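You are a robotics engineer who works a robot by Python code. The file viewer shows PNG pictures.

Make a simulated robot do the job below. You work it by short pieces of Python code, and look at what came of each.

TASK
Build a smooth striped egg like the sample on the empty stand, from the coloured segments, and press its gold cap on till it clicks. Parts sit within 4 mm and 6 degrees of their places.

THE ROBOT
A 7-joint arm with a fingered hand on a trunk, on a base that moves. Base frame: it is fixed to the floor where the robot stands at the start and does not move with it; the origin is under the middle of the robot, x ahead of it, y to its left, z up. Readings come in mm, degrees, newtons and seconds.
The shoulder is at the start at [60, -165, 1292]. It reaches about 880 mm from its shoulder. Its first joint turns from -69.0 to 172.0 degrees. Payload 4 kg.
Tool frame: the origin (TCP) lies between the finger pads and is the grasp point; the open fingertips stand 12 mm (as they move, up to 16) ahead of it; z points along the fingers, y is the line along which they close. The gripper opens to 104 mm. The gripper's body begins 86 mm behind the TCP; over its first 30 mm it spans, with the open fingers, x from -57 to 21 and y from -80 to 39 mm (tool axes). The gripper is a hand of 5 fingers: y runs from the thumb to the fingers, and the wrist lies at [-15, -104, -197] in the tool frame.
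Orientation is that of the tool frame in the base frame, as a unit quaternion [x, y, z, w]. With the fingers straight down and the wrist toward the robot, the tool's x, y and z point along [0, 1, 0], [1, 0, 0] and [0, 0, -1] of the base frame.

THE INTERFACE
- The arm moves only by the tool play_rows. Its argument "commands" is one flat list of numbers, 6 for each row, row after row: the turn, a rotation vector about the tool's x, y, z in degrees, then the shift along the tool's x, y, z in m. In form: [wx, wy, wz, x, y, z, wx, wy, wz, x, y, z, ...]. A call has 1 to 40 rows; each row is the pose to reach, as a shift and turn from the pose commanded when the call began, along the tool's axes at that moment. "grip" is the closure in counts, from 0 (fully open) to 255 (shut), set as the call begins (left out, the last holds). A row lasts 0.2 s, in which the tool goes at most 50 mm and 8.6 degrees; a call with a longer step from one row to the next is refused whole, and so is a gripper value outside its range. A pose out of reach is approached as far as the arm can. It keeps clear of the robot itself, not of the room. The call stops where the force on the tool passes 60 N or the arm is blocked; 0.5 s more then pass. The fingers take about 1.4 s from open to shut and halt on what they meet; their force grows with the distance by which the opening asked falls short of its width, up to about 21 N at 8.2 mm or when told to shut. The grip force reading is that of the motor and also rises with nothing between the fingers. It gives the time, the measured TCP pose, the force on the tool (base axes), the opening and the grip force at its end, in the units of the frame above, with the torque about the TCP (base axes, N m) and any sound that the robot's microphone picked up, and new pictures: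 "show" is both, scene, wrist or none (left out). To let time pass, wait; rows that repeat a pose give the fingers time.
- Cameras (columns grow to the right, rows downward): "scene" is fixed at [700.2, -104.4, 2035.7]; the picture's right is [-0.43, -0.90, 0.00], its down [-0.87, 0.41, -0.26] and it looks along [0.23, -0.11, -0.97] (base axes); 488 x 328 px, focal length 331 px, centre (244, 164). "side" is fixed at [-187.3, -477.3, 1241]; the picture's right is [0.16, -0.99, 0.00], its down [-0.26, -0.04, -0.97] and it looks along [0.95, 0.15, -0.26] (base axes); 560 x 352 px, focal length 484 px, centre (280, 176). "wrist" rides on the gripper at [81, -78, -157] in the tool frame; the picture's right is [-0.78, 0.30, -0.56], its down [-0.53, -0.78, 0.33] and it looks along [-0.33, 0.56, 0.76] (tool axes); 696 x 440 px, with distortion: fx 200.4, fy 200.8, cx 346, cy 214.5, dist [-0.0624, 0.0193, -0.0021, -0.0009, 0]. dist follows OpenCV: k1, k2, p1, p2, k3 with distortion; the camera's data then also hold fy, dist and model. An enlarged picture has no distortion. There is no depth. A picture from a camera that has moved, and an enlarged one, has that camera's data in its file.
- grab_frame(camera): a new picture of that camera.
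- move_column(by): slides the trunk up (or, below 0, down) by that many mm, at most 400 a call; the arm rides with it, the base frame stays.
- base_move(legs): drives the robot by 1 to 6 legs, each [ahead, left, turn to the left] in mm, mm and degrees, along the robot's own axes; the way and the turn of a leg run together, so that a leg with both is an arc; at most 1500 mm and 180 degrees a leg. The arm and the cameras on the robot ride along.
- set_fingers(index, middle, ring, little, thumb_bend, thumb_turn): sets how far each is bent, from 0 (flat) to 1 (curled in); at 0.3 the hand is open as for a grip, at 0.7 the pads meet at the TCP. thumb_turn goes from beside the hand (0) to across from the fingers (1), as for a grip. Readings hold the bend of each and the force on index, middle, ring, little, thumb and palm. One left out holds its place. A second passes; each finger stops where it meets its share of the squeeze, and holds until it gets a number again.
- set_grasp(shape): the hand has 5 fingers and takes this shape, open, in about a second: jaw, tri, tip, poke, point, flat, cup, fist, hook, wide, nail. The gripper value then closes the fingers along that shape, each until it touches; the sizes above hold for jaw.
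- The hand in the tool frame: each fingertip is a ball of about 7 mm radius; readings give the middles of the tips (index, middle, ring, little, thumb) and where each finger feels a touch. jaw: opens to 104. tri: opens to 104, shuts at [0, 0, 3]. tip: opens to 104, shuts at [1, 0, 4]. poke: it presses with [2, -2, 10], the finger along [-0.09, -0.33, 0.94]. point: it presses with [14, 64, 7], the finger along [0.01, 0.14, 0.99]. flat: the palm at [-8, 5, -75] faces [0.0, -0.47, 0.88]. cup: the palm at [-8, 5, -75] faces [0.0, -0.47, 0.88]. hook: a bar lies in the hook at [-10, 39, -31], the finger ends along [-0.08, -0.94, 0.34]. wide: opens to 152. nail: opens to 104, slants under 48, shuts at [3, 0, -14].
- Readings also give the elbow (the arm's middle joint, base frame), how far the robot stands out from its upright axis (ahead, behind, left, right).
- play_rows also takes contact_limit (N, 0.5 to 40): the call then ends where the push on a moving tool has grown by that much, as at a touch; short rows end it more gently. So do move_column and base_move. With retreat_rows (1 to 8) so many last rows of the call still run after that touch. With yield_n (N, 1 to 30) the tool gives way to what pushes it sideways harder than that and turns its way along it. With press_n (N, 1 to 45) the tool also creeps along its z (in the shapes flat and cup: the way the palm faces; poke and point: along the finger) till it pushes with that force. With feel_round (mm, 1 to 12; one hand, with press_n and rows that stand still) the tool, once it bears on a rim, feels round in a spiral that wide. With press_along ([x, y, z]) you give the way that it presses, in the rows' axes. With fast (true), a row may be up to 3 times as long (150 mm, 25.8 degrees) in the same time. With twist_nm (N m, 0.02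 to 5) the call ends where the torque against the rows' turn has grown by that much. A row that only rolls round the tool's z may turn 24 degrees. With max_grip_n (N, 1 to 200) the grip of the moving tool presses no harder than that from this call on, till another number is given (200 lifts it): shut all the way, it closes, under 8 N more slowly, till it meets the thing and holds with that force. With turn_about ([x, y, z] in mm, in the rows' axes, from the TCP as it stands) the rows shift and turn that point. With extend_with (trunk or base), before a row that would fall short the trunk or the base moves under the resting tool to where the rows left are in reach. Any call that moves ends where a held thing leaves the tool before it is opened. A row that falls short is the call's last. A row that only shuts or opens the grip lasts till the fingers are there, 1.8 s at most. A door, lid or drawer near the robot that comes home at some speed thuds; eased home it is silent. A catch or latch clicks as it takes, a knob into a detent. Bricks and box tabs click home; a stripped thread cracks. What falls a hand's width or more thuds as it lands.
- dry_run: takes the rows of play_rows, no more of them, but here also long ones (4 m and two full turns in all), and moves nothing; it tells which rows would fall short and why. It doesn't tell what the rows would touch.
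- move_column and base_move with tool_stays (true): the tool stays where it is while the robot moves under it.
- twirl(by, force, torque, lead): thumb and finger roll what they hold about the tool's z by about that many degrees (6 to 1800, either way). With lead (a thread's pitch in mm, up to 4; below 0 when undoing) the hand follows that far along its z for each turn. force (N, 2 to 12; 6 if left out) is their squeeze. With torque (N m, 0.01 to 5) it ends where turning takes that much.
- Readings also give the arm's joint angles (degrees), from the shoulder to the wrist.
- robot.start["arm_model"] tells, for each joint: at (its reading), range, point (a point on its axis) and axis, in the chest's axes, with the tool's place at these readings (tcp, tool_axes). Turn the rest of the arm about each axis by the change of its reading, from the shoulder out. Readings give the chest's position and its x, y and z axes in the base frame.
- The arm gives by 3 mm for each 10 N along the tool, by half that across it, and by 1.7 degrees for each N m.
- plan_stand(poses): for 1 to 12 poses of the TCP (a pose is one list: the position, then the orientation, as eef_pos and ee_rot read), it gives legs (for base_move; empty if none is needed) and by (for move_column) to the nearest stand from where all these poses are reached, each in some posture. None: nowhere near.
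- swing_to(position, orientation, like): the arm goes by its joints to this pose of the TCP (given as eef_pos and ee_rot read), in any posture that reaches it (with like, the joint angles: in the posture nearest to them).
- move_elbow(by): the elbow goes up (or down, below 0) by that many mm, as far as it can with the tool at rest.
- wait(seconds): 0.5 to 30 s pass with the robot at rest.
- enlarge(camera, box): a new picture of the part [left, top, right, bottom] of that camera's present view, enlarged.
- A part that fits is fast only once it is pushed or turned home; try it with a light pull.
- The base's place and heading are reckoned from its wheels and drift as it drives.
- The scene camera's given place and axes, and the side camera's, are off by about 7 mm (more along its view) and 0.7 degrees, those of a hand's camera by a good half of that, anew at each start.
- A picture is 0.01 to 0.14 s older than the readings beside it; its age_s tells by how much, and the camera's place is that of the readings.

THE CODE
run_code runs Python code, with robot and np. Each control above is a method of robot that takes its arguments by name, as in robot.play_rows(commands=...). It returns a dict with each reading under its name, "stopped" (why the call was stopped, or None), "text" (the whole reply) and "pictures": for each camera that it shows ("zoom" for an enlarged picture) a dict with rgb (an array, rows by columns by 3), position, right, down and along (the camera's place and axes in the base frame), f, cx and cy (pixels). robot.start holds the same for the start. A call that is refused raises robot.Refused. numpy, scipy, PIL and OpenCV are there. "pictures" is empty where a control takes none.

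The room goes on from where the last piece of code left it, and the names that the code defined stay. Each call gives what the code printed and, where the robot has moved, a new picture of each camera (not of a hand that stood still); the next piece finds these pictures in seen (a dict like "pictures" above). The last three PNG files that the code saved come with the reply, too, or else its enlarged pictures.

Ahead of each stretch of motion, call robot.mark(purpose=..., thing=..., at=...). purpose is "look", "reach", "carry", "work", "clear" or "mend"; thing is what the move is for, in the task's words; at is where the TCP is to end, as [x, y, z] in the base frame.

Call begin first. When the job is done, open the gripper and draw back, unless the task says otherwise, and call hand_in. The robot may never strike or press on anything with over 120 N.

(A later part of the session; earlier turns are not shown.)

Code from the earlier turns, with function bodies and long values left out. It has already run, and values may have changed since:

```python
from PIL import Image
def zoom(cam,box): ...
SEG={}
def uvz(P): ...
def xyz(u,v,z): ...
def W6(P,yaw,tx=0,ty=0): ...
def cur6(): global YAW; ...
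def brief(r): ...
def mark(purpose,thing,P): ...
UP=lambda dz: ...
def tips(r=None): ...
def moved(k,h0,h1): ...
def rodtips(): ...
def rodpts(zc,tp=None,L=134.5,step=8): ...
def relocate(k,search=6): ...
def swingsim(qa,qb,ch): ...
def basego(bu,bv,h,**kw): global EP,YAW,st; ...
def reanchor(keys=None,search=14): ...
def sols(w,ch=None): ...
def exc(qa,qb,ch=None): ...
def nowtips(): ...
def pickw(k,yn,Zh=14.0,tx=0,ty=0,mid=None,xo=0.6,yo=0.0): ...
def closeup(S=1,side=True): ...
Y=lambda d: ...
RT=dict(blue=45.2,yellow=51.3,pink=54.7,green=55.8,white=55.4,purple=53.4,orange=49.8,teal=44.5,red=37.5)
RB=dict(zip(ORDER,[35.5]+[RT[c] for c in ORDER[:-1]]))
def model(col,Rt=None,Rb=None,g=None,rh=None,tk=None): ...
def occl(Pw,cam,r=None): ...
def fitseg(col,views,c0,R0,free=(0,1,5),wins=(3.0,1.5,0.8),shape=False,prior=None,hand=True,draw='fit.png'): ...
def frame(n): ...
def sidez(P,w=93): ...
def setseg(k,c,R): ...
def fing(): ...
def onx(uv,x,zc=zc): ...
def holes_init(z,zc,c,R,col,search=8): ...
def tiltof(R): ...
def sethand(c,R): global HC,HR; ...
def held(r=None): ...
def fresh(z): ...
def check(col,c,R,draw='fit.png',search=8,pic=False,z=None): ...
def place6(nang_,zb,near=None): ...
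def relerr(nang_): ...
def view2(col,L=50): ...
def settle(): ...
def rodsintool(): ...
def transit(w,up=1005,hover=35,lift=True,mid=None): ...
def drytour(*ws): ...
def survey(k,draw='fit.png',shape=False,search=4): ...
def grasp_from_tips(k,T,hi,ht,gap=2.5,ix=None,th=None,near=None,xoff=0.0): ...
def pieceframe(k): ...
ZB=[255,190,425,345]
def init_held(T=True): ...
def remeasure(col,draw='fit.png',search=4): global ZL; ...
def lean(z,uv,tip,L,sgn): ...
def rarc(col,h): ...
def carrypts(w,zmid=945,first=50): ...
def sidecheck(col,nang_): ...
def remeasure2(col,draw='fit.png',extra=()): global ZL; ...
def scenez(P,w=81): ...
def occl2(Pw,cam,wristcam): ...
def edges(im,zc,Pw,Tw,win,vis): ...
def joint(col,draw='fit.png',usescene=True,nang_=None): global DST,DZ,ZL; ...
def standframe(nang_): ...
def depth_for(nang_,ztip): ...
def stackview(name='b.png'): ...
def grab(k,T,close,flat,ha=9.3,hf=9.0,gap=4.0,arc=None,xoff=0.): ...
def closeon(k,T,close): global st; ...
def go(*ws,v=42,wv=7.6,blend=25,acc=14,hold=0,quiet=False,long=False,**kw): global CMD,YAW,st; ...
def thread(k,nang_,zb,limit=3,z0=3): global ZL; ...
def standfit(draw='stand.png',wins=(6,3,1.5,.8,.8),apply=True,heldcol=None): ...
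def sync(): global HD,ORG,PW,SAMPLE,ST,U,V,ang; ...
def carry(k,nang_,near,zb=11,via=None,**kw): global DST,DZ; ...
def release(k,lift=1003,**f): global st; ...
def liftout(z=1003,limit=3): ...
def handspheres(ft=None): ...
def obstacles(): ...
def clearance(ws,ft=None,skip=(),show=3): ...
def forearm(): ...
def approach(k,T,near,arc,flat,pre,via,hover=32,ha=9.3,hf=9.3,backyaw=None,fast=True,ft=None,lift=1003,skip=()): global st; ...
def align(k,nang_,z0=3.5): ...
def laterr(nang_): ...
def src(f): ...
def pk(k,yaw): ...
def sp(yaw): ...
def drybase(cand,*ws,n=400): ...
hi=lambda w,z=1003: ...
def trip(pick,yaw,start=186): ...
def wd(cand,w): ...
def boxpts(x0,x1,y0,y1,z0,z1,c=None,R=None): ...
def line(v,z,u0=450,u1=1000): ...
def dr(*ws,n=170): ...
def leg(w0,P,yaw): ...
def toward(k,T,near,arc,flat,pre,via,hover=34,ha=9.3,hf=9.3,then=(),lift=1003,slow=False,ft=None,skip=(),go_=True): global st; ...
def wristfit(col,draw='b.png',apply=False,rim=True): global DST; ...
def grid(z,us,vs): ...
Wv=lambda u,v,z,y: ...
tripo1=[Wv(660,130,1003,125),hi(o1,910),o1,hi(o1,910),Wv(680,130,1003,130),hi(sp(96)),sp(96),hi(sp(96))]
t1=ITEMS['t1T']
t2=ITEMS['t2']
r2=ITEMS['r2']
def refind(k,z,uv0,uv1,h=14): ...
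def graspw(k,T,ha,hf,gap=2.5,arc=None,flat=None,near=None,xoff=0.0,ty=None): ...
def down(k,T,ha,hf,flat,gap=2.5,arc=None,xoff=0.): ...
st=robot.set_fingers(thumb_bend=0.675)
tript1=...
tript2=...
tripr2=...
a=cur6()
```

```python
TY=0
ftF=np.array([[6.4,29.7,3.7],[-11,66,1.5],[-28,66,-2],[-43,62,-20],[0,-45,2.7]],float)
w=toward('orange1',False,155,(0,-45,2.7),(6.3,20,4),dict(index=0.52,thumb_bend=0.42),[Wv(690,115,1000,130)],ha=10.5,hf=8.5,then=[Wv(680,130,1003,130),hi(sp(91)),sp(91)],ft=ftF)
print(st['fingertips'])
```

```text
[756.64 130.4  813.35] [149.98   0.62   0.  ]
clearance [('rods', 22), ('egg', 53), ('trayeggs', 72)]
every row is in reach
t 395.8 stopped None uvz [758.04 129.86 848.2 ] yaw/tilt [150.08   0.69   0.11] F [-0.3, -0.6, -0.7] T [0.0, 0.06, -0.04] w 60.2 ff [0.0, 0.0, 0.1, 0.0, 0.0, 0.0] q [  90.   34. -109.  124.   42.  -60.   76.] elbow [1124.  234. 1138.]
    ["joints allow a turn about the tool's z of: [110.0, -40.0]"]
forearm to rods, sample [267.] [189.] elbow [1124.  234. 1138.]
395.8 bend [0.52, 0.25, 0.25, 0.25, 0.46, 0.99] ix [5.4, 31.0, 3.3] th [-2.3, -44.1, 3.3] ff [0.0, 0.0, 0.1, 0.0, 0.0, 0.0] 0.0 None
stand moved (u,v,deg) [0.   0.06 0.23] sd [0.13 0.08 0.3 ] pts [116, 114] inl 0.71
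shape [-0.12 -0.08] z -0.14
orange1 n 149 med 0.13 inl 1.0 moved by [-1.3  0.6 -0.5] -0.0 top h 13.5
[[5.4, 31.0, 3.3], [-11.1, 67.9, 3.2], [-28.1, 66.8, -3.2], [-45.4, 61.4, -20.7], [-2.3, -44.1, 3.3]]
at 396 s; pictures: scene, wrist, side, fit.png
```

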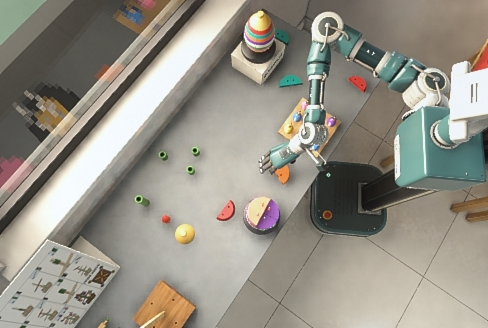

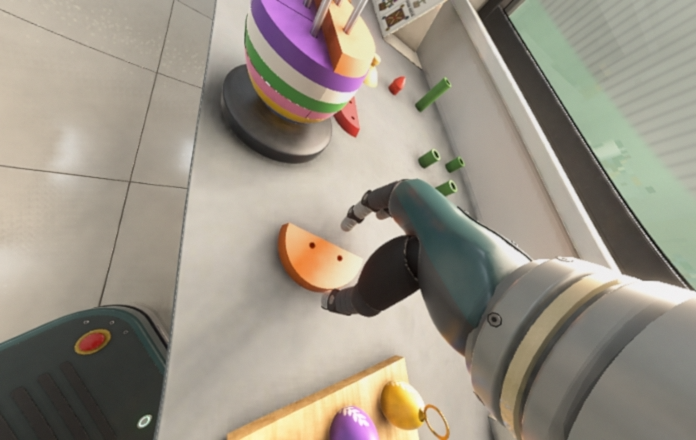

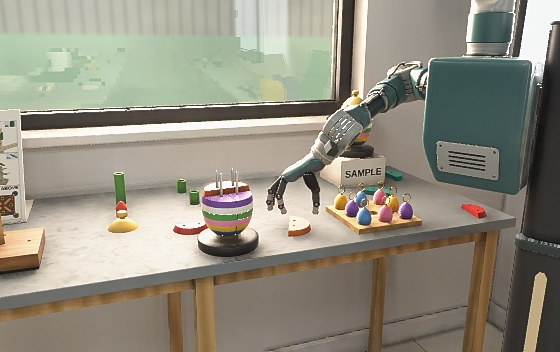

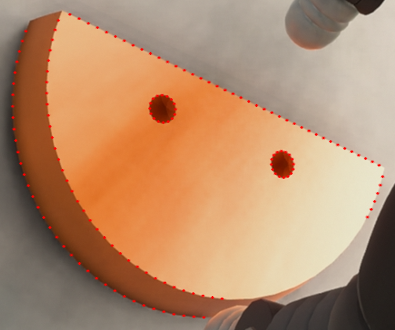

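```python
t=down('orange1',False,10.6,8.8,(6.0,20,4))
if 8.5<t[4,2]+14<11.8: closeon('orange1',False,dict(index=0.68)); brief(st)
v=sidez(SEG['orange1']['c'],w=93); Image.fromarray(v[0]['rgb']).save('b.png')
```

```text
[754.79 128.82 813.27] [148.18   0.98   0.  ] room at the flat face 8.4
err [ 1.2  1.2  1.   0.   0.1 -0.3] [-0.2, -0.8, 0.9] [0.1, 0.0, 0.0, 0.1, 0.2, 0.0]
orange1 n 125 med 0.12 inl 0.99 moved by [0.8 1.6 0.3] -0.08 top h 13.8
tips in piece frame [[-2.3, -14.7, -4.1], [-23.4, -49.2, -4.7], [-40.1, -46.1, 1.8], [-56.5, -38.9, 19.5], [-1.8, 60.3, -2.6]]
398.4 bend [0.66, 0.25, 0.25, 0.25, 0.41, 0.99] ix [6.1, 11.2, 4.4] th [-0.6, -48.1, 2.1] ff [5.4, 0.1, 0.0, 0.1, 5.3, 0.1] 4.9 [[6.2, 6.9, 4.9], None, None, None, [0.8, -42.8, 3.8]]
n 116 med 0.06 inl 0.99 arc up / roll [-2.   0.3] top h 15.7 tips in piece frame [[0.7, -1.1, -7.2], [-0.1, 58.4, -1.7]]
slip [-0.69 -3.67  1.44] [-1.95 -0.3  -0.77]
t 398.4 stopped None uvz [754.55 130.43 813.84] yaw/tilt [148.21   1.11  -0.26] F [0.6, 0.1, -0.1] T [0.0, 0.02, 0.01] w 45.7 ff [5.4, 0.1, 0.0, 0.1, 5.3, 0.1] q [  85.   32. -110.  121.   37.  -61.   79.] elbow [1115.  232. 1114.]
    ['mean force: [-0.1, 0.14, -0.05]', 'touch: [[6.2, 6.9, 4.9], -, -, -, [0.8, -42.8, 3.8]]']
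at 398 s; pictures: scene, wrist, side, fit.png, b.png
```

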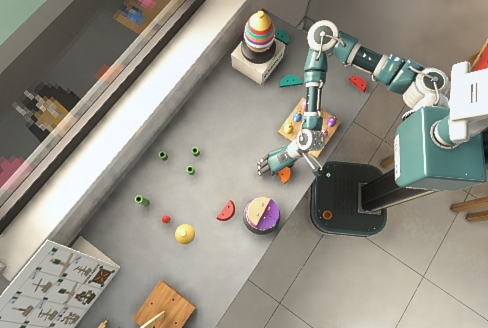

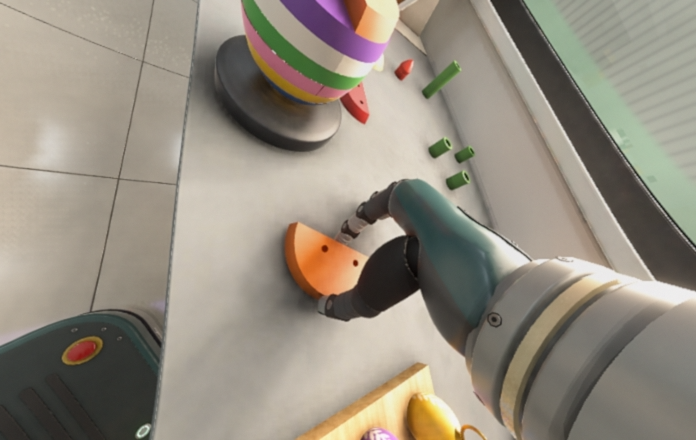

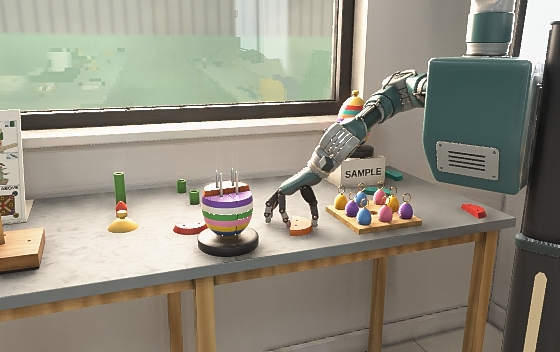

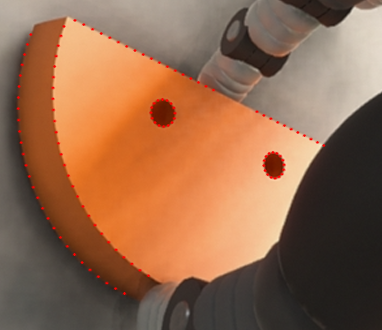

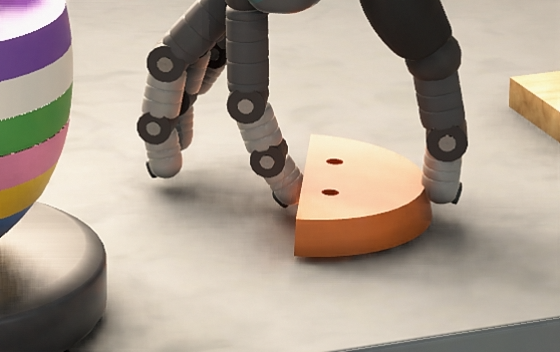

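```python
via=[W6(xyz(735,125,955),140),W6(xyz(665,105,1012),115)]
print(clearance([cur6(),cur6()+UP(45),*via,place6(-90,21,near=91)],show=4))
carry('orange1',-90,91,via=via,first=45)
```

```text
clearance [('rods', 20), ('egg', 55), ('tray', 78), ('foot', 81)]
19.705630864876184
every row is in reach
t 402.8 stopped None uvz [578.26  74.16 994.9 ] yaw/tilt [90.54  2.83 -0.83] F [0.3, 0.5, -0.1] T [0.04, -0.02, 0.0] w 44.8 ff [8.2, 0.0, 0.0, 0.0, 7.9, 0.1] q [ 104.  -12.  -94.   79.   75. -103.  117.] elbow [ 877.  123. 1223.]
    ['mean force: [-0.2, -0.13, -0.26]', 'touch: [[5.9, 9.3, 4.9], -, -, -, [2.8, -40.5, 4.3]]', "joints allow a turn about the tool's z of: [30.0, -190.0]"]
402.8 bend [0.64, 0.25, 0.25, 0.25, 0.43, 0.97] ix [6.1, 13.3, 5.1] th [2.5, -46.3, 3.0] ff [8.2, 0.0, 0.0, 0.0, 7.9, 0.1] 8.1 [[5.9, 9.3, 4.9], None, None, None, [2.8, -40.5, 4.3]]
pts [109, 146, 83] 0 inl 0.99 arm offset [ 1.16  0.76 -0.67] sd [0.17 0.12 0.32] slip [-0.2  -2.12 -1.09] [ 0.01 -1.21 -4.18]
rel. to stand (chord, n, underside over tips) [-0.79 -0.   10.04] rot [-0.14 -1.19 -4.4 ]
at 403 s; pictures: scene, wrist, side, fit.png
```

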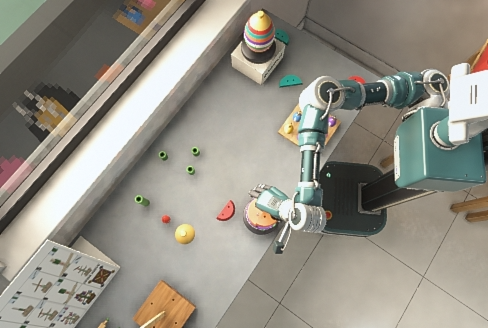

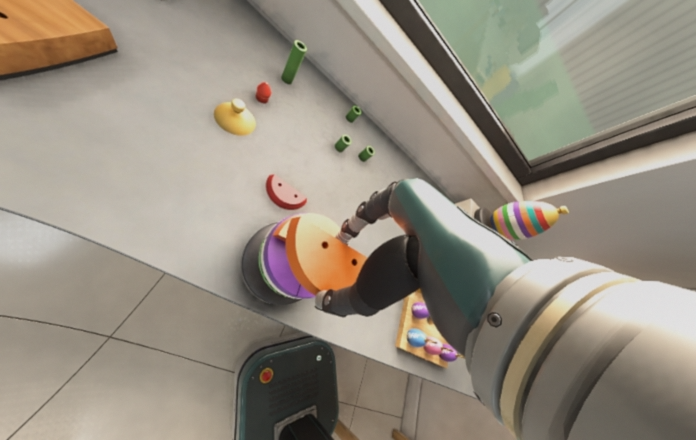

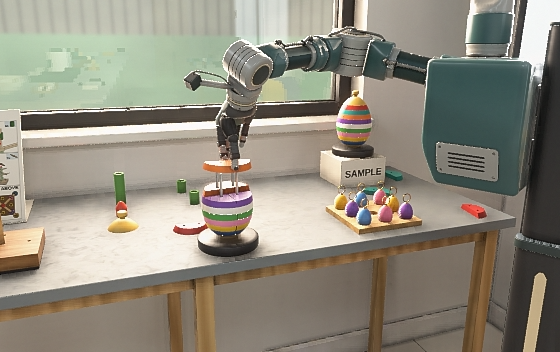

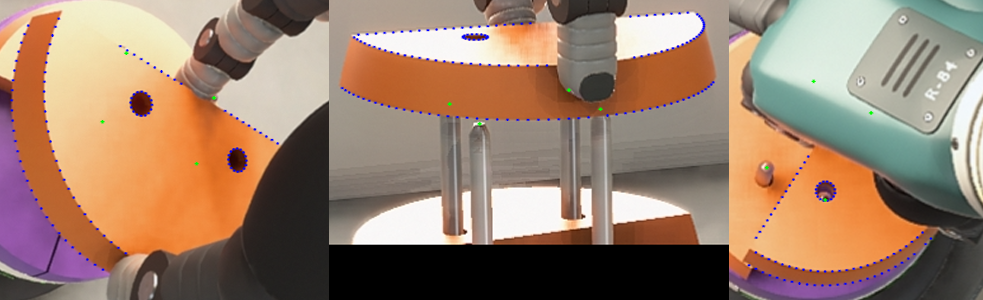

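```python
t=dr(place6(-90,3.5),place6(-90,-36)); print(t); assert 'every row' in t
align('orange1',-90); e=laterr(-90); print(e); c,R=held(); print(((tips()-c)@R).round(1).tolist())
if e<1.2: thread('orange1',-90,-32,limit=2.2,z0=2)
```

```text
every row is in reach
pts [109, 143, 82] 1 inl 0.99 arm offset [ 0.47  1.27 -1.45] sd [0.17 0.11 0.32] slip [0.01 0.01 0.05] [-0.01  0.08 -0.13]
rel. to stand (chord, n, underside over tips) [ 0.5  -0.08  3.17] rot [0.04 0.07 0.24]
0.507311131286511
[[0.6, -1.0, -7.0], [-17.9, -55.2, -7.4], [-34.7, -54.0, -0.3], [-51.3, -49.1, 18.0], [-1.5, 58.5, -1.7]]
t 405.9 stopped None uvz [578.72  75.17 954.1 ] yaw/tilt [95.37  2.94 -2.04] F [0.6, 0.1, -0.2] T [-0.03, -0.02, 0.02] w 44.8 ff [8.2, 0.1, 0.0, 0.0, 7.9, 0.0] q [  98.  -12.  -96.   80.   68. -101.  114.] elbow [ 880.  130. 1190.]
    ['touch: [[5.8, 9.4, 4.3], -, -, -, [2.6, -40.5, 3.8]]', "joints allow a turn about the tool's z of: [40.0, -190.0]"]
405.9 bend [0.64, 0.25, 0.25, 0.25, 0.43, 0.97] ix [6.1, 13.3, 5.1] th [2.5, -46.3, 3.0] ff [8.2, 0.1, 0.0, 0.0, 7.9, 0.0] 7.6 [[5.8, 9.4, 4.3], None, None, None, [2.6, -40.5, 3.8]]
rel. to stand (chord, n, underside over tips) [ -1.28  -1.48 -30.33] rot [0.11 0.08 0.1 ]
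rod tips in tool [[24.0, 21.0, -21.0], [24.0, -3.0, -19.0], [-12.0, 22.0, -20.0], [-12.0, -2.0, -18.0]]
at 406 s; pictures: scene, wrist, side, b.png
```

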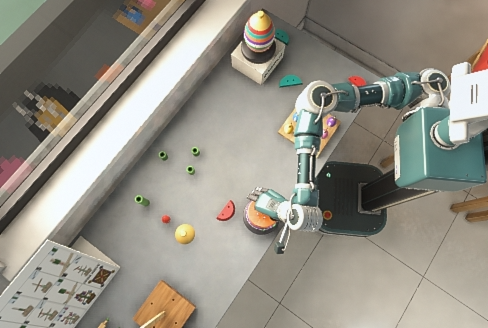

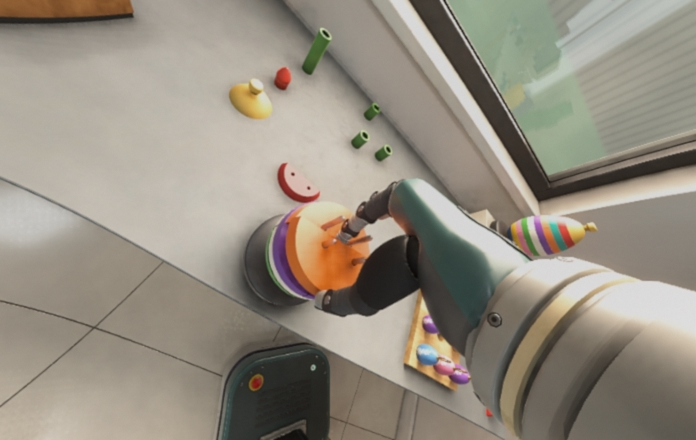

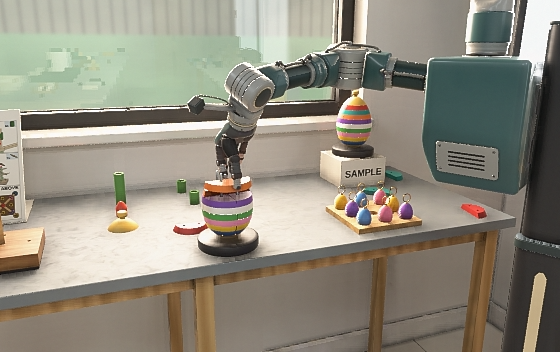

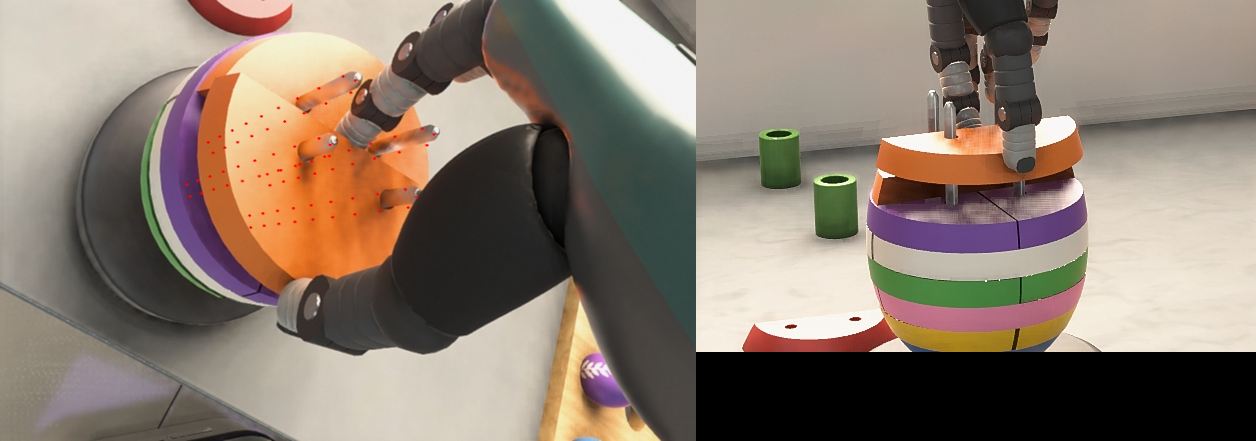

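```python
release('orange1',index=0.52,thumb_bend=0.35)
Image.fromarray(zoom('wrist',ZB)['rgb']).save('a.png')
```

```text
407.1 bend [0.53, 0.25, 0.25, 0.25, 0.35, 0.97] ix [6.7, 29.9, 3.8] th [1.3, -54.1, 2.9] ff [0.1, 0.0, 0.1, 0.0, 0.1, 0.1] 0.1 None
[] [0.5, -0.3, 0.6]
at 407 s; pictures: scene, wrist, side, b.png, a.png
```

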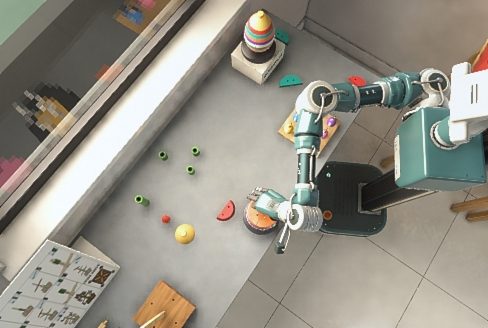

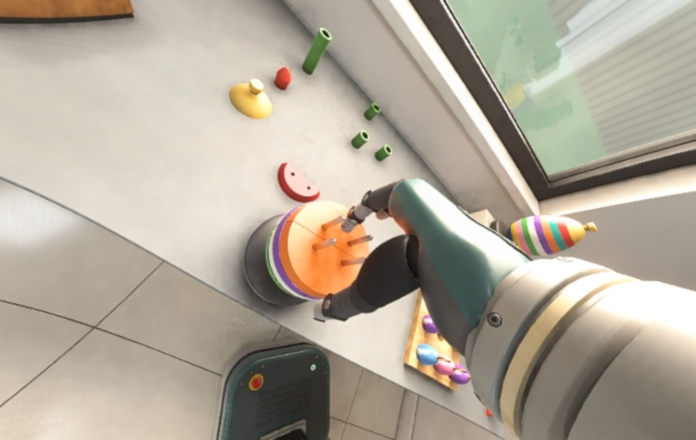

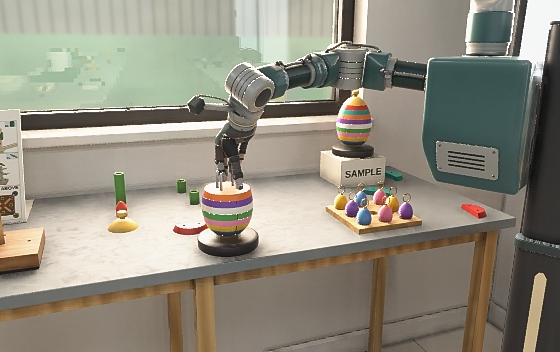

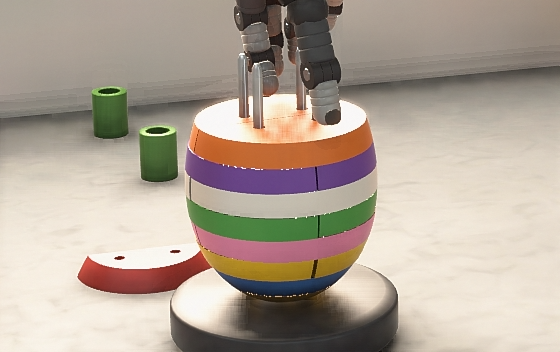

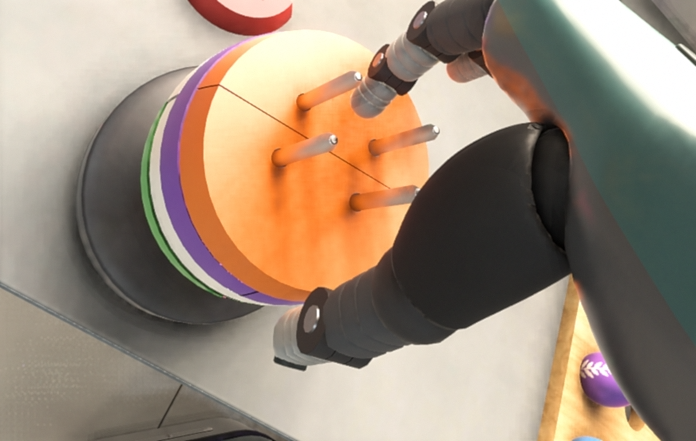

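```python
NL=7; TY=0
ftT=np.array([[6.4,39.5,3.7],[-11,59,4],[-28,60,0],[-43,57,-19],[2,-31,2.7]],float)
w=toward('teal1',True,44,(6.4,39.5,3.7),(2,-19,2.7),dict(index=0.45,middle=0.3,ring=0.3,little=0.3,thumb_bend=0.545),[Wv(800,250,1003,72),Wv(1040,300,965,46)],ha=12,hf=8.3,then=[Wv(1040,300,965,46),Wv(820,300,1003,90),Wv(650,200,1003,150),hi(sp(186)),sp(186)],ft=ftT)
print(st['fingertips'])
```

```text
[1095.32  297.11  813.15] [39.86 -4.61  0.  ]
clearance [('rods', 20), ('egg', 39), ('trayeggs', 47)]
every row is in reach
t 414.5 stopped None uvz [1092.64  297.27  847.8 ] yaw/tilt [39.89 -4.58  0.16] F [0.3, 0.2, 0.0] T [-0.05, 0.02, 0.0] w 53.3 ff [0.1, 0.0, 0.0, 0.0, 0.0, 0.0] q [ 101.   66. -124.  123.   54. -100.  142.] elbow [1302.  179. 1165.]
    ["joints allow a turn about the tool's z of: [40.0, -290.0]"]
forearm to rods, sample [435.] [205.] elbow [1302.  179. 1165.]
414.5 bend [0.46, 0.3, 0.3, 0.32, 0.52, 0.98] ix [5.8, 38.9, 3.2] th [4.0, -28.7, 3.1] ff [0.1, 0.0, 0.0, 0.0, 0.0, 0.0] 0.1 None
stand moved (u,v,deg) [ 0.29 -0.06  0.69] sd [0.15 0.11 0.52] pts [46, 99] inl 0.66
shape [-0.31 -0.24] z -0.0
teal1 n 137 med 0.13 inl 0.93 moved by [ 3.1  1.7 -1.2] -0.01 top h 12.8
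[[5.8, 38.9, 3.2], [-10.5, 58.0, 4.1], [-27.5, 59.5, 0.0], [-43.4, 55.8, -18.2], [4.0, -28.7, 3.1]]
at 415 s; pictures: scene, wrist, side, fit.png
```

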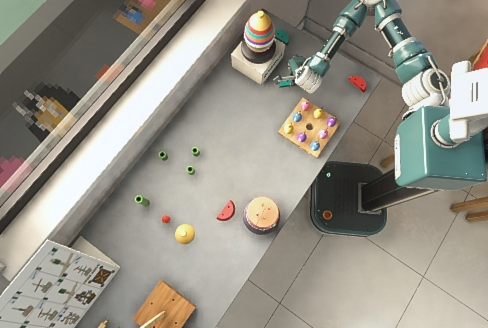

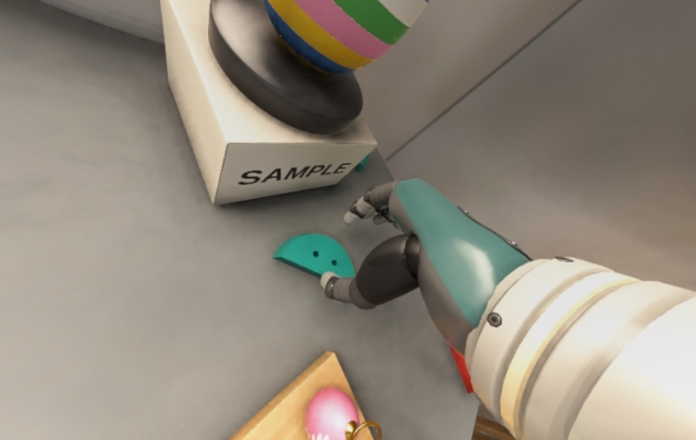

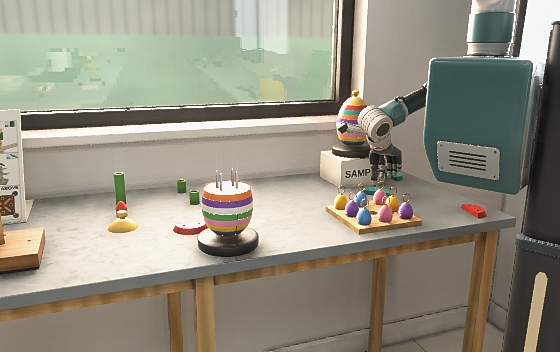

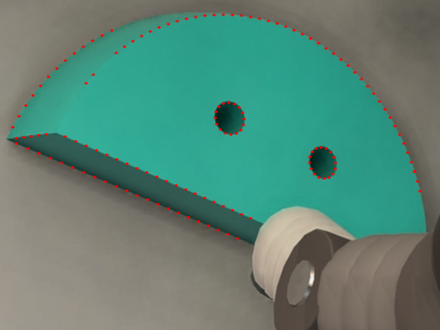

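```python
RT['teal']=44.35; RB['teal']=49.65; RB['red']=44.35
survey('teal1',draw=None)
t=down('teal1',True,12.0,8.5,(2.5,-19,2.7))
if 10<t[0,2]+14<13.2: closeon('teal1',True,dict(thumb_bend=0.665)); brief(st)
```

```text
teal1 n 135 med 0.11 inl 0.97 moved by [-0.2  0.4  0.8] -0.04 top h 13.6
[1094.72  300.19  812.72] [40.81 -3.96  0.  ] room at the flat face 5.6
err [-0.9 -1.4  0.  -0.1  0.2  0.1] [-0.1, 0.8, -0.1] [0.1, 0.1, 0.1, 0.0, 0.0, 0.0]
teal1 n 133 med 0.15 inl 0.98 moved by [-0.5 -1.   0.3] 0.09 top h 13.9
tips in piece frame [[0.7, 54.8, -2.3], [18.1, 72.9, -2.0], [35.2, 73.1, 2.2], [50.3, 67.2, 20.8], [-1.6, -12.6, -6.7]]
417.1 bend [0.43, 0.3, 0.3, 0.31, 0.45, 0.99] ix [6.3, 43.1, 3.3] th [5.1, -12.1, 2.5] ff [6.8, 0.1, 0.0, 0.1, 6.0, 0.0] 6.6 [[6.4, 38.2, 5.2], None, None, None, [5.3, -6.1, 2.6]]
n 118 med 0.1 inl 0.94 arc up / roll [-1.6 -0.1] top h 14.7 tips in piece frame [[-0.6, 47.1, -1.5], [-1.7, -8.0, -6.0]]
slip [1.51 3.17 0.33] [-1.59  0.1   1.13]
t 417.1 stopped None uvz [1095.99  299.56  812.79] yaw/tilt [40.61 -3.91  0.23] F [1.4, -0.4, 2.1] T [0.0, -0.1, 0.01] w 39.4 ff [6.8, 0.1, 0.0, 0.1, 6.0, 0.0] q [  95.   65. -123.  121.   50.  -97.  142.] elbow [1302.  180. 1149.]
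    ['mean force: [0.04, -0.08, 0.39]', 'touch: [[6.4, 38.2, 5.2], -, -, -, [5.3, -6.1, 2.6]]']
at 417 s; pictures: scene, wrist, side, fit.png
```

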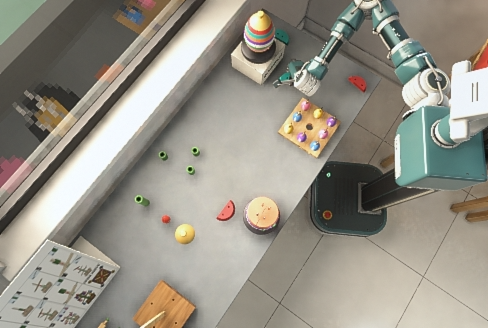

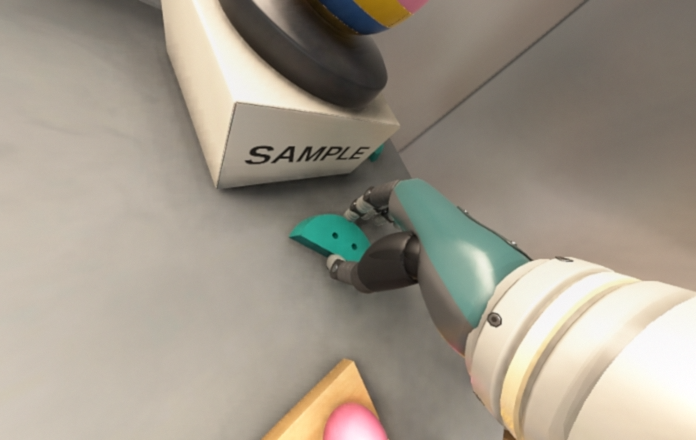

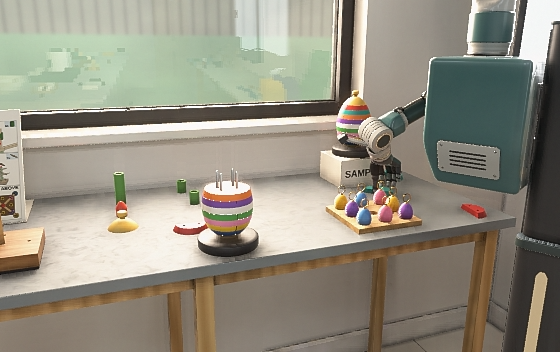

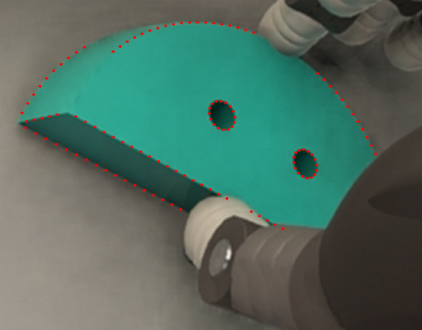

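```python
mark('carry','teal segment',cur6()+UP(10))
go(cur6()+UP(9),v=2.5,acc=3); settle(); fing(); remeasure('teal',search=6)
```

```text
t 418.1 stopped None uvz [1096.45  298.09  823.1 ] yaw/tilt [40.72 -3.92  0.18] F [0.4, -1.1, -0.6] T [0.03, 0.01, 0.0] w 39.3 ff [5.9, 0.1, 0.1, 0.0, 6.3, 0.0] q [  95.   66. -122.  122.   50.  -97.  142.] elbow [1302.  177. 1149.]
    ['touch: [[6.0, 38.1, 4.6], -, -, -, [5.8, -5.8, 4.0]]', "joints allow a turn about the tool's z of: [40.0, -290.0]"]
418.1 bend [0.43, 0.3, 0.3, 0.31, 0.45, 0.99] ix [6.1, 41.6, 4.0] th [5.1, -12.1, 2.5] ff [5.9, 0.1, 0.1, 0.0, 6.3, 0.0] 5.8 [[6.0, 38.1, 4.6], None, None, None, [5.8, -5.8, 4.0]]
n 116 med 0.1 inl 0.94 arc up / roll [-2.2 -0.2] top h 23.3 tips in piece frame [[-0.5, 45.9, -2.0], [-1.6, -7.6, -6.1]]
slip [-0.01 -0.28 -0.01] [-0.52  0.11 -0.05]
at 418 s; pictures: scene, wrist, side, fit.png
```

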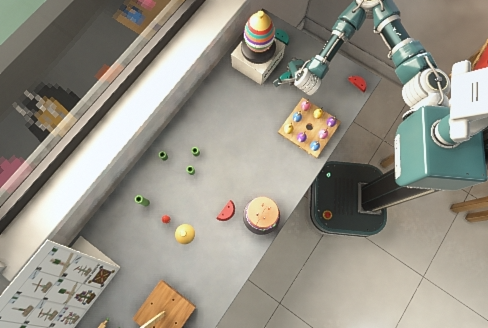

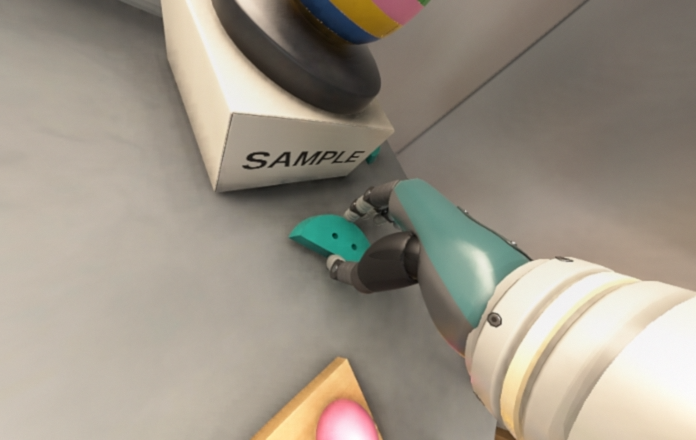

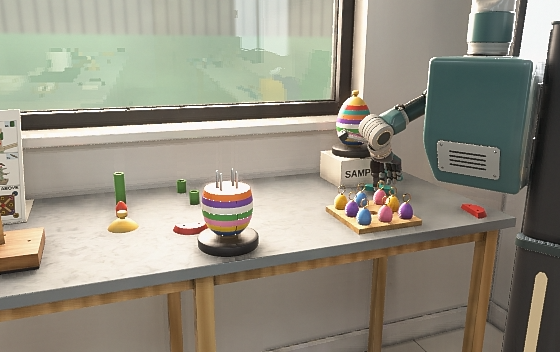

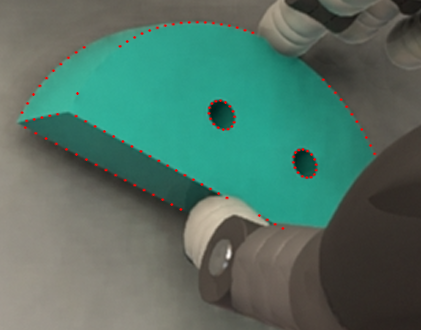

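```python
via=[W6(xyz(1030,295,940),47,-3),W6(xyz(820,280,1000),95,-3),W6(xyz(650,175,1008),155,-3)]
print(clearance([cur6(),cur6()+UP(45),*via,place6(180,21,near=186)],show=4))
carry('teal1',180,186,via=via,first=45)
```

```text
clearance [('rods', 18), ('egg', 41), ('box', 46), ('trayeggs', 57)]
18.4434700334607
every row is in reach
t 424.0 stopped None uvz [568.67  85.99 995.  ] yaw/tilt [184.92  -5.9    0.44] F [0.0, -0.6, -0.2] T [-0.03, 0.0, 0.0] w 39.3 ff [5.7, 0.0, 0.0, 0.0, 6.1, 0.0] q [ 99.  12. -94.  93.  84. -46.  22.] elbow [1000.  208. 1196.]
    ['mean force: [0.13, 0.02, -0.62]', 'touch: [[6.1, 37.9, 4.9], -, -, -, [5.2, -5.6, 3.0]]', "joints allow a turn about the tool's z of: [140.0, -110.0]"]
424.0 bend [0.43, 0.3, 0.3, 0.31, 0.45, 0.99] ix [6.1, 41.6, 4.0] th [5.1, -12.1, 2.5] ff [5.7, 0.0, 0.0, 0.0, 6.1, 0.0] 5.8 [[6.1, 37.9, 4.9], None, None, None, [5.2, -5.6, 3.0]]
pts [125, 141, 60] 24 inl 0.96 arm offset [-0.73 -0.13 -1.43] sd [0.1  0.28 0.34] slip [ 0.13  0.35 -0.75] [-0.36  0.18 -0.38]
rel. to stand (chord, n, underside over tips) [ 0.61 -1.75  9.83] rot [-0.55  0.52 -0.37]
at 424 s; pictures: scene, wrist, side, fit.png
```

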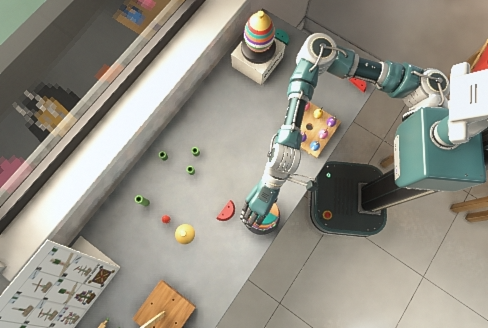

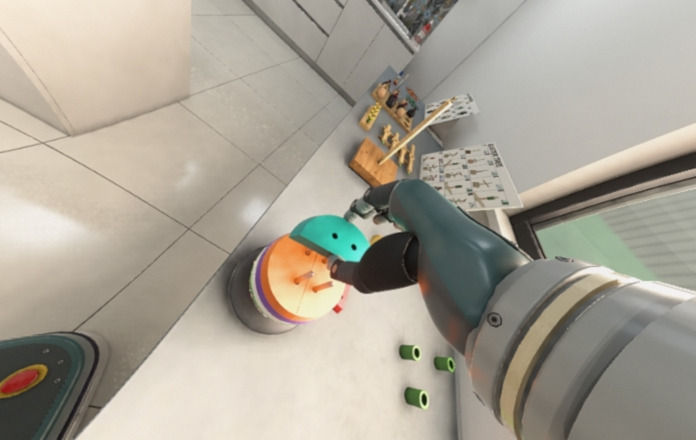

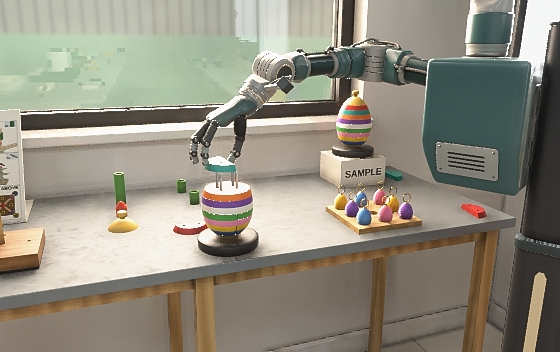

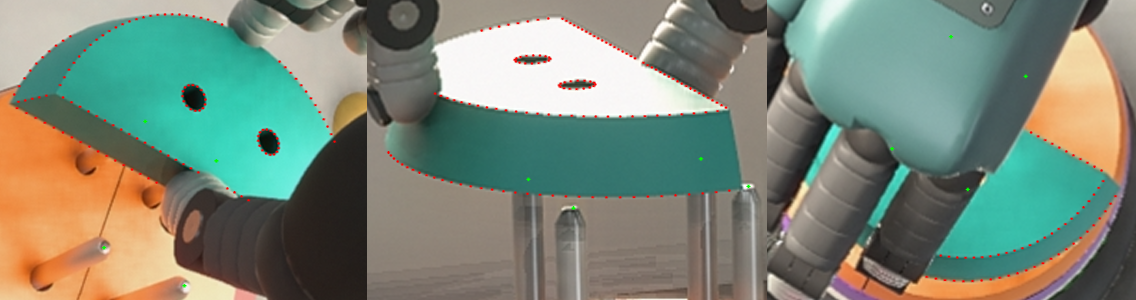

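```python
align('teal1',180); e=laterr(180); print(e); c,R=held(); print(((tips()-c)@R).round(1).tolist())
if e<1.2: thread('teal1',180,-24,limit=2.0,z0=2)
```

```text
pts [124, 140, 59] 21 inl 0.97 arm offset [-1.44 -0.31 -0.3 ] sd [0.11 0.28 0.33] slip [ 0.    0.01 -0.  ] [-0.07  0.01 -0.01]
rel. to stand (chord, n, underside over tips) [ 0.72 -0.63  2.97] rot [-0.02 -0.29  0.18]
0.9528065678862913
[[-0.9, 45.6, -0.9], [16.2, 61.3, 0.9], [33.2, 61.8, 5.2], [48.4, 55.4, 23.6], [-1.7, -8.0, -5.4]]
t 426.8 stopped None uvz [565.83  84.85 962.8 ] yaw/tilt [185.39  -6.49  -0.38] F [0.2, 0.3, -0.5] T [-0.02, -0.02, 0.02] w 38.8 ff [5.8, 0.0, 0.0, 0.0, 6.3, 0.0] q [ 96.  12. -97.  94.  79. -43.  24.] elbow [ 995.  205. 1183.]
    ['touch: [[6.1, 36.6, 5.1], -, -, -, [5.5, -6.6, 3.6]]', "joints allow a turn about the tool's z of: [140.0, -110.0]"]
426.8 bend [0.43, 0.3, 0.3, 0.31, 0.45, 0.99] ix [6.1, 41.6, 4.0] th [5.1, -12.1, 2.5] ff [5.8, 0.0, 0.0, 0.0, 6.3, 0.0] 6.6 [[6.1, 36.6, 5.1], None, None, None, [5.5, -6.6, 3.6]]
rel. to stand (chord, n, underside over tips) [  0.65   0.17 -23.82] rot [-0.03 -0.18  0.2 ]
rod tips in tool [[-7.0, 16.0, -10.0], [17.0, 15.0, -10.0], [-8.0, -20.0, -14.0], [16.0, -21.0, -14.0]]
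at 427 s; pictures: scene, wrist, side, b.png
```

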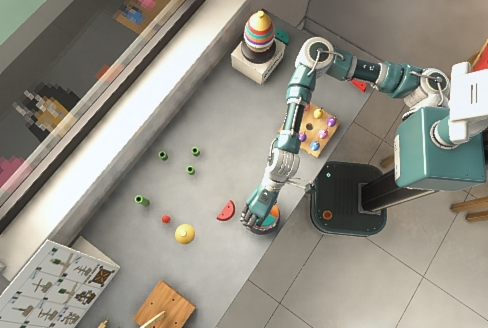

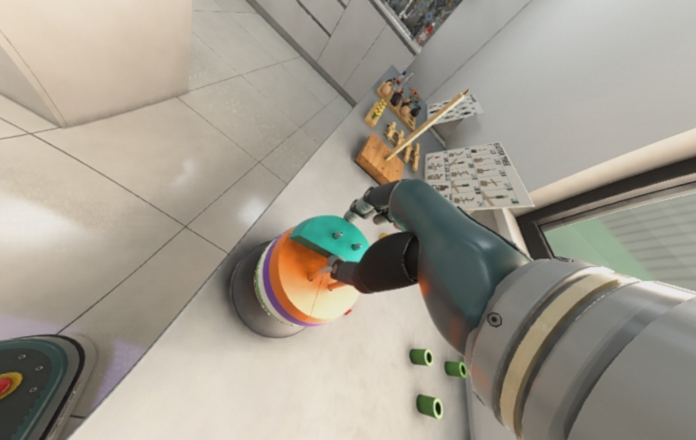

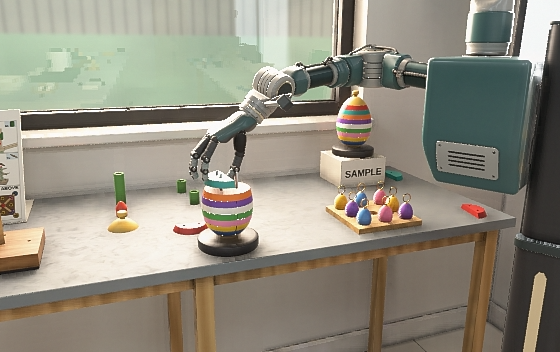

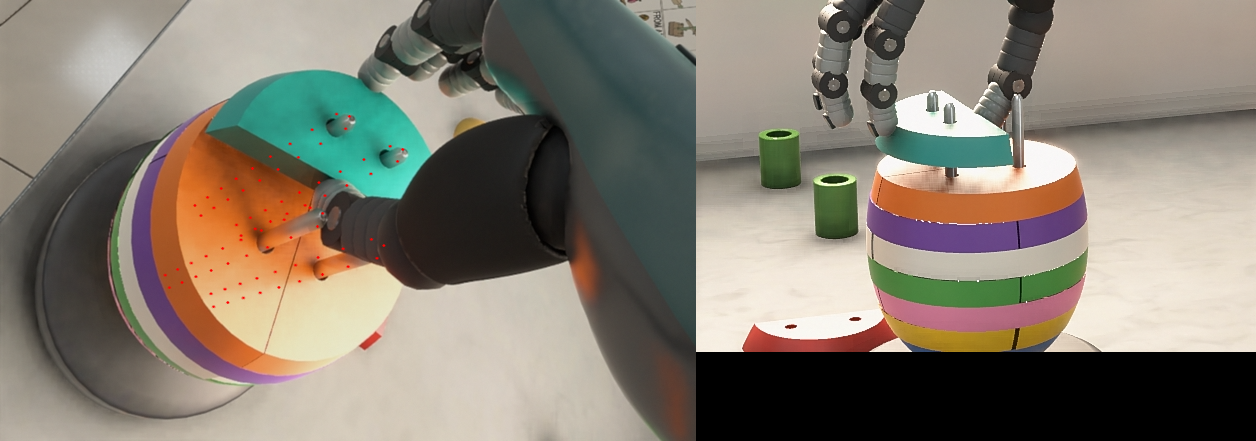

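```python
release('teal1',index=0.35,thumb_bend=0.63)
ftC=np.array([[6.4,32,3.7],[-11,0,-35],[-28,0,-38],[-43,0,-45],[0,-39,2.7]],float)
viaT2=[Wv(900,270,1015,183),Wv(1215,300,985,179),Wv(1252,400,940,176)]
w=toward('teal2',False,181,(0,-39,2.7),(6.3,20,4),None,viaT2,ha=12,hf=8.5,then=[*viaT2[::-1],hi(sp(181)),sp(181)],ft=ftC,go_=False)
print(wd((1011,-243,30.2,1146),w))
```

```text
427.8 bend [0.35, 0.3, 0.3, 0.31, 0.52, 0.99] ix [6.5, 52.0, 4.2] th [2.8, -24.2, 3.0] ff [0.0, 0.1, 0.1, 0.1, 0.0, 0.1] 0.0 None
[] [0.5, 0.1, 0.3]
[1247.55  459.23  813.87] [174.77   2.14   0.  ]
clearance [('box', 16), ('rods', 23), ('sample', 38)]
every row is in reach
(633, array([1120., -111., 1146.]))
at 428 s; pictures: scene, wrist, side, b.png
```

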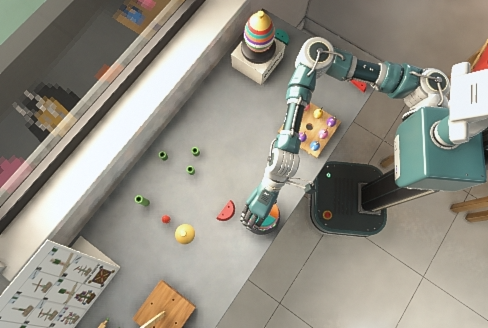

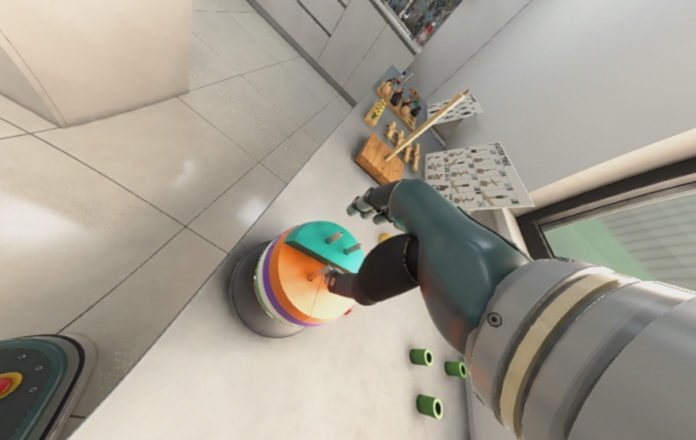

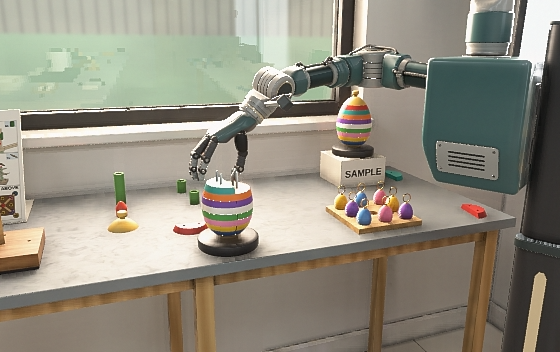

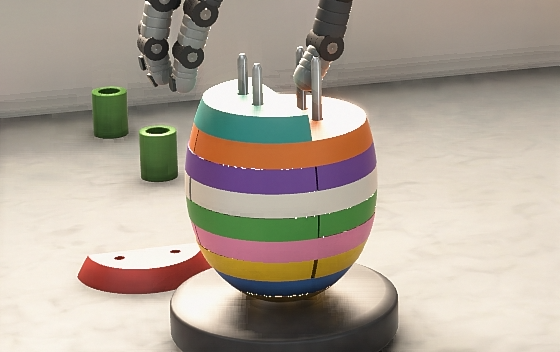

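```python
settle(); a=cur6(); a[2]=1003; go(a,v=5,contact_limit=3,quiet=True); assert not st['stopped']
mark('reach','teal segment',w); st=robot.set_fingers(index=0.5,middle=0.95,ring=0.95,little=0.95,thumb_bend=0.46); fing(); print(st['fingertips'])
assert min(st['bend'][1:4])>0.55
go(*viaT2,w+UP(95),w+UP(36),blend=30,long=True); settle(); forearm(); fing(); print(st['fingertips']); survey('teal2',shape=True,search=6)
```

```text
431.7 bend [0.49, 0.67, 0.63, 0.63, 0.48, 0.99] ix [5.8, 34.9, 4.5] th [1.1, -38.6, 3.2] ff [0.0, 0.0, 0.0, 0.0, 0.1, 0.0] 0.1 None
[[5.8, 34.9, 4.5], [-10.4, 16.8, -0.8], [-29.6, 16.7, 0.1], [-42.6, 13.9, -8.4], [1.1, -38.6, 3.2]]
t 436.1 stopped stopped in row 20: the arm was blocked (forearm on something outside); the commanded pose is now the measured one uvz [1205.05  307.2   981.2 ] yaw/tilt [178.9   -0.45   0.36] F [-0.4, 0.2, 0.3] T [0.0, -0.02, -0.04] w 57.0 ff [0.0, 0.1, 0.0, 0.0, 0.0, 0.0] q [ 91. 101. -85.  97. 124. -79. -64.] elbow [1434.   22. 1144.]
    ["joints allow a turn about the tool's z of: [150.0, -70.0]", 'the forearm leant on something, up to 24 N', 'stops so far: 1', 'stopped in row 20: the arm was blocked (forearm on something outside); the commanded pose is now the measured one']
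forearm to rods, sample [779.] [230.] elbow [1434.   22. 1144.]
436.1 bend [0.5, 0.95, 0.95, 0.89, 0.46, 1.0] ix [5.6, 32.6, 3.9] th [1.1, -38.6, 3.2] ff [0.0, 0.1, 0.0, 0.0, 0.0, 0.0] 0.0 None
[[5.6, 32.6, 3.9], [-10.2, -12.3, -48.7], [-23.5, -15.4, -53.9], [-33.1, -18.0, -47.5], [1.1, -38.6, 3.2]]
shape [-0.11 -0.06] z 1.88
teal2 n 136 med 0.08 inl 1.0 moved by [-0.2  0.7  1.2] -0.0 top h 15.2
at 436 s; pictures: scene, wrist, side, fit.png
```

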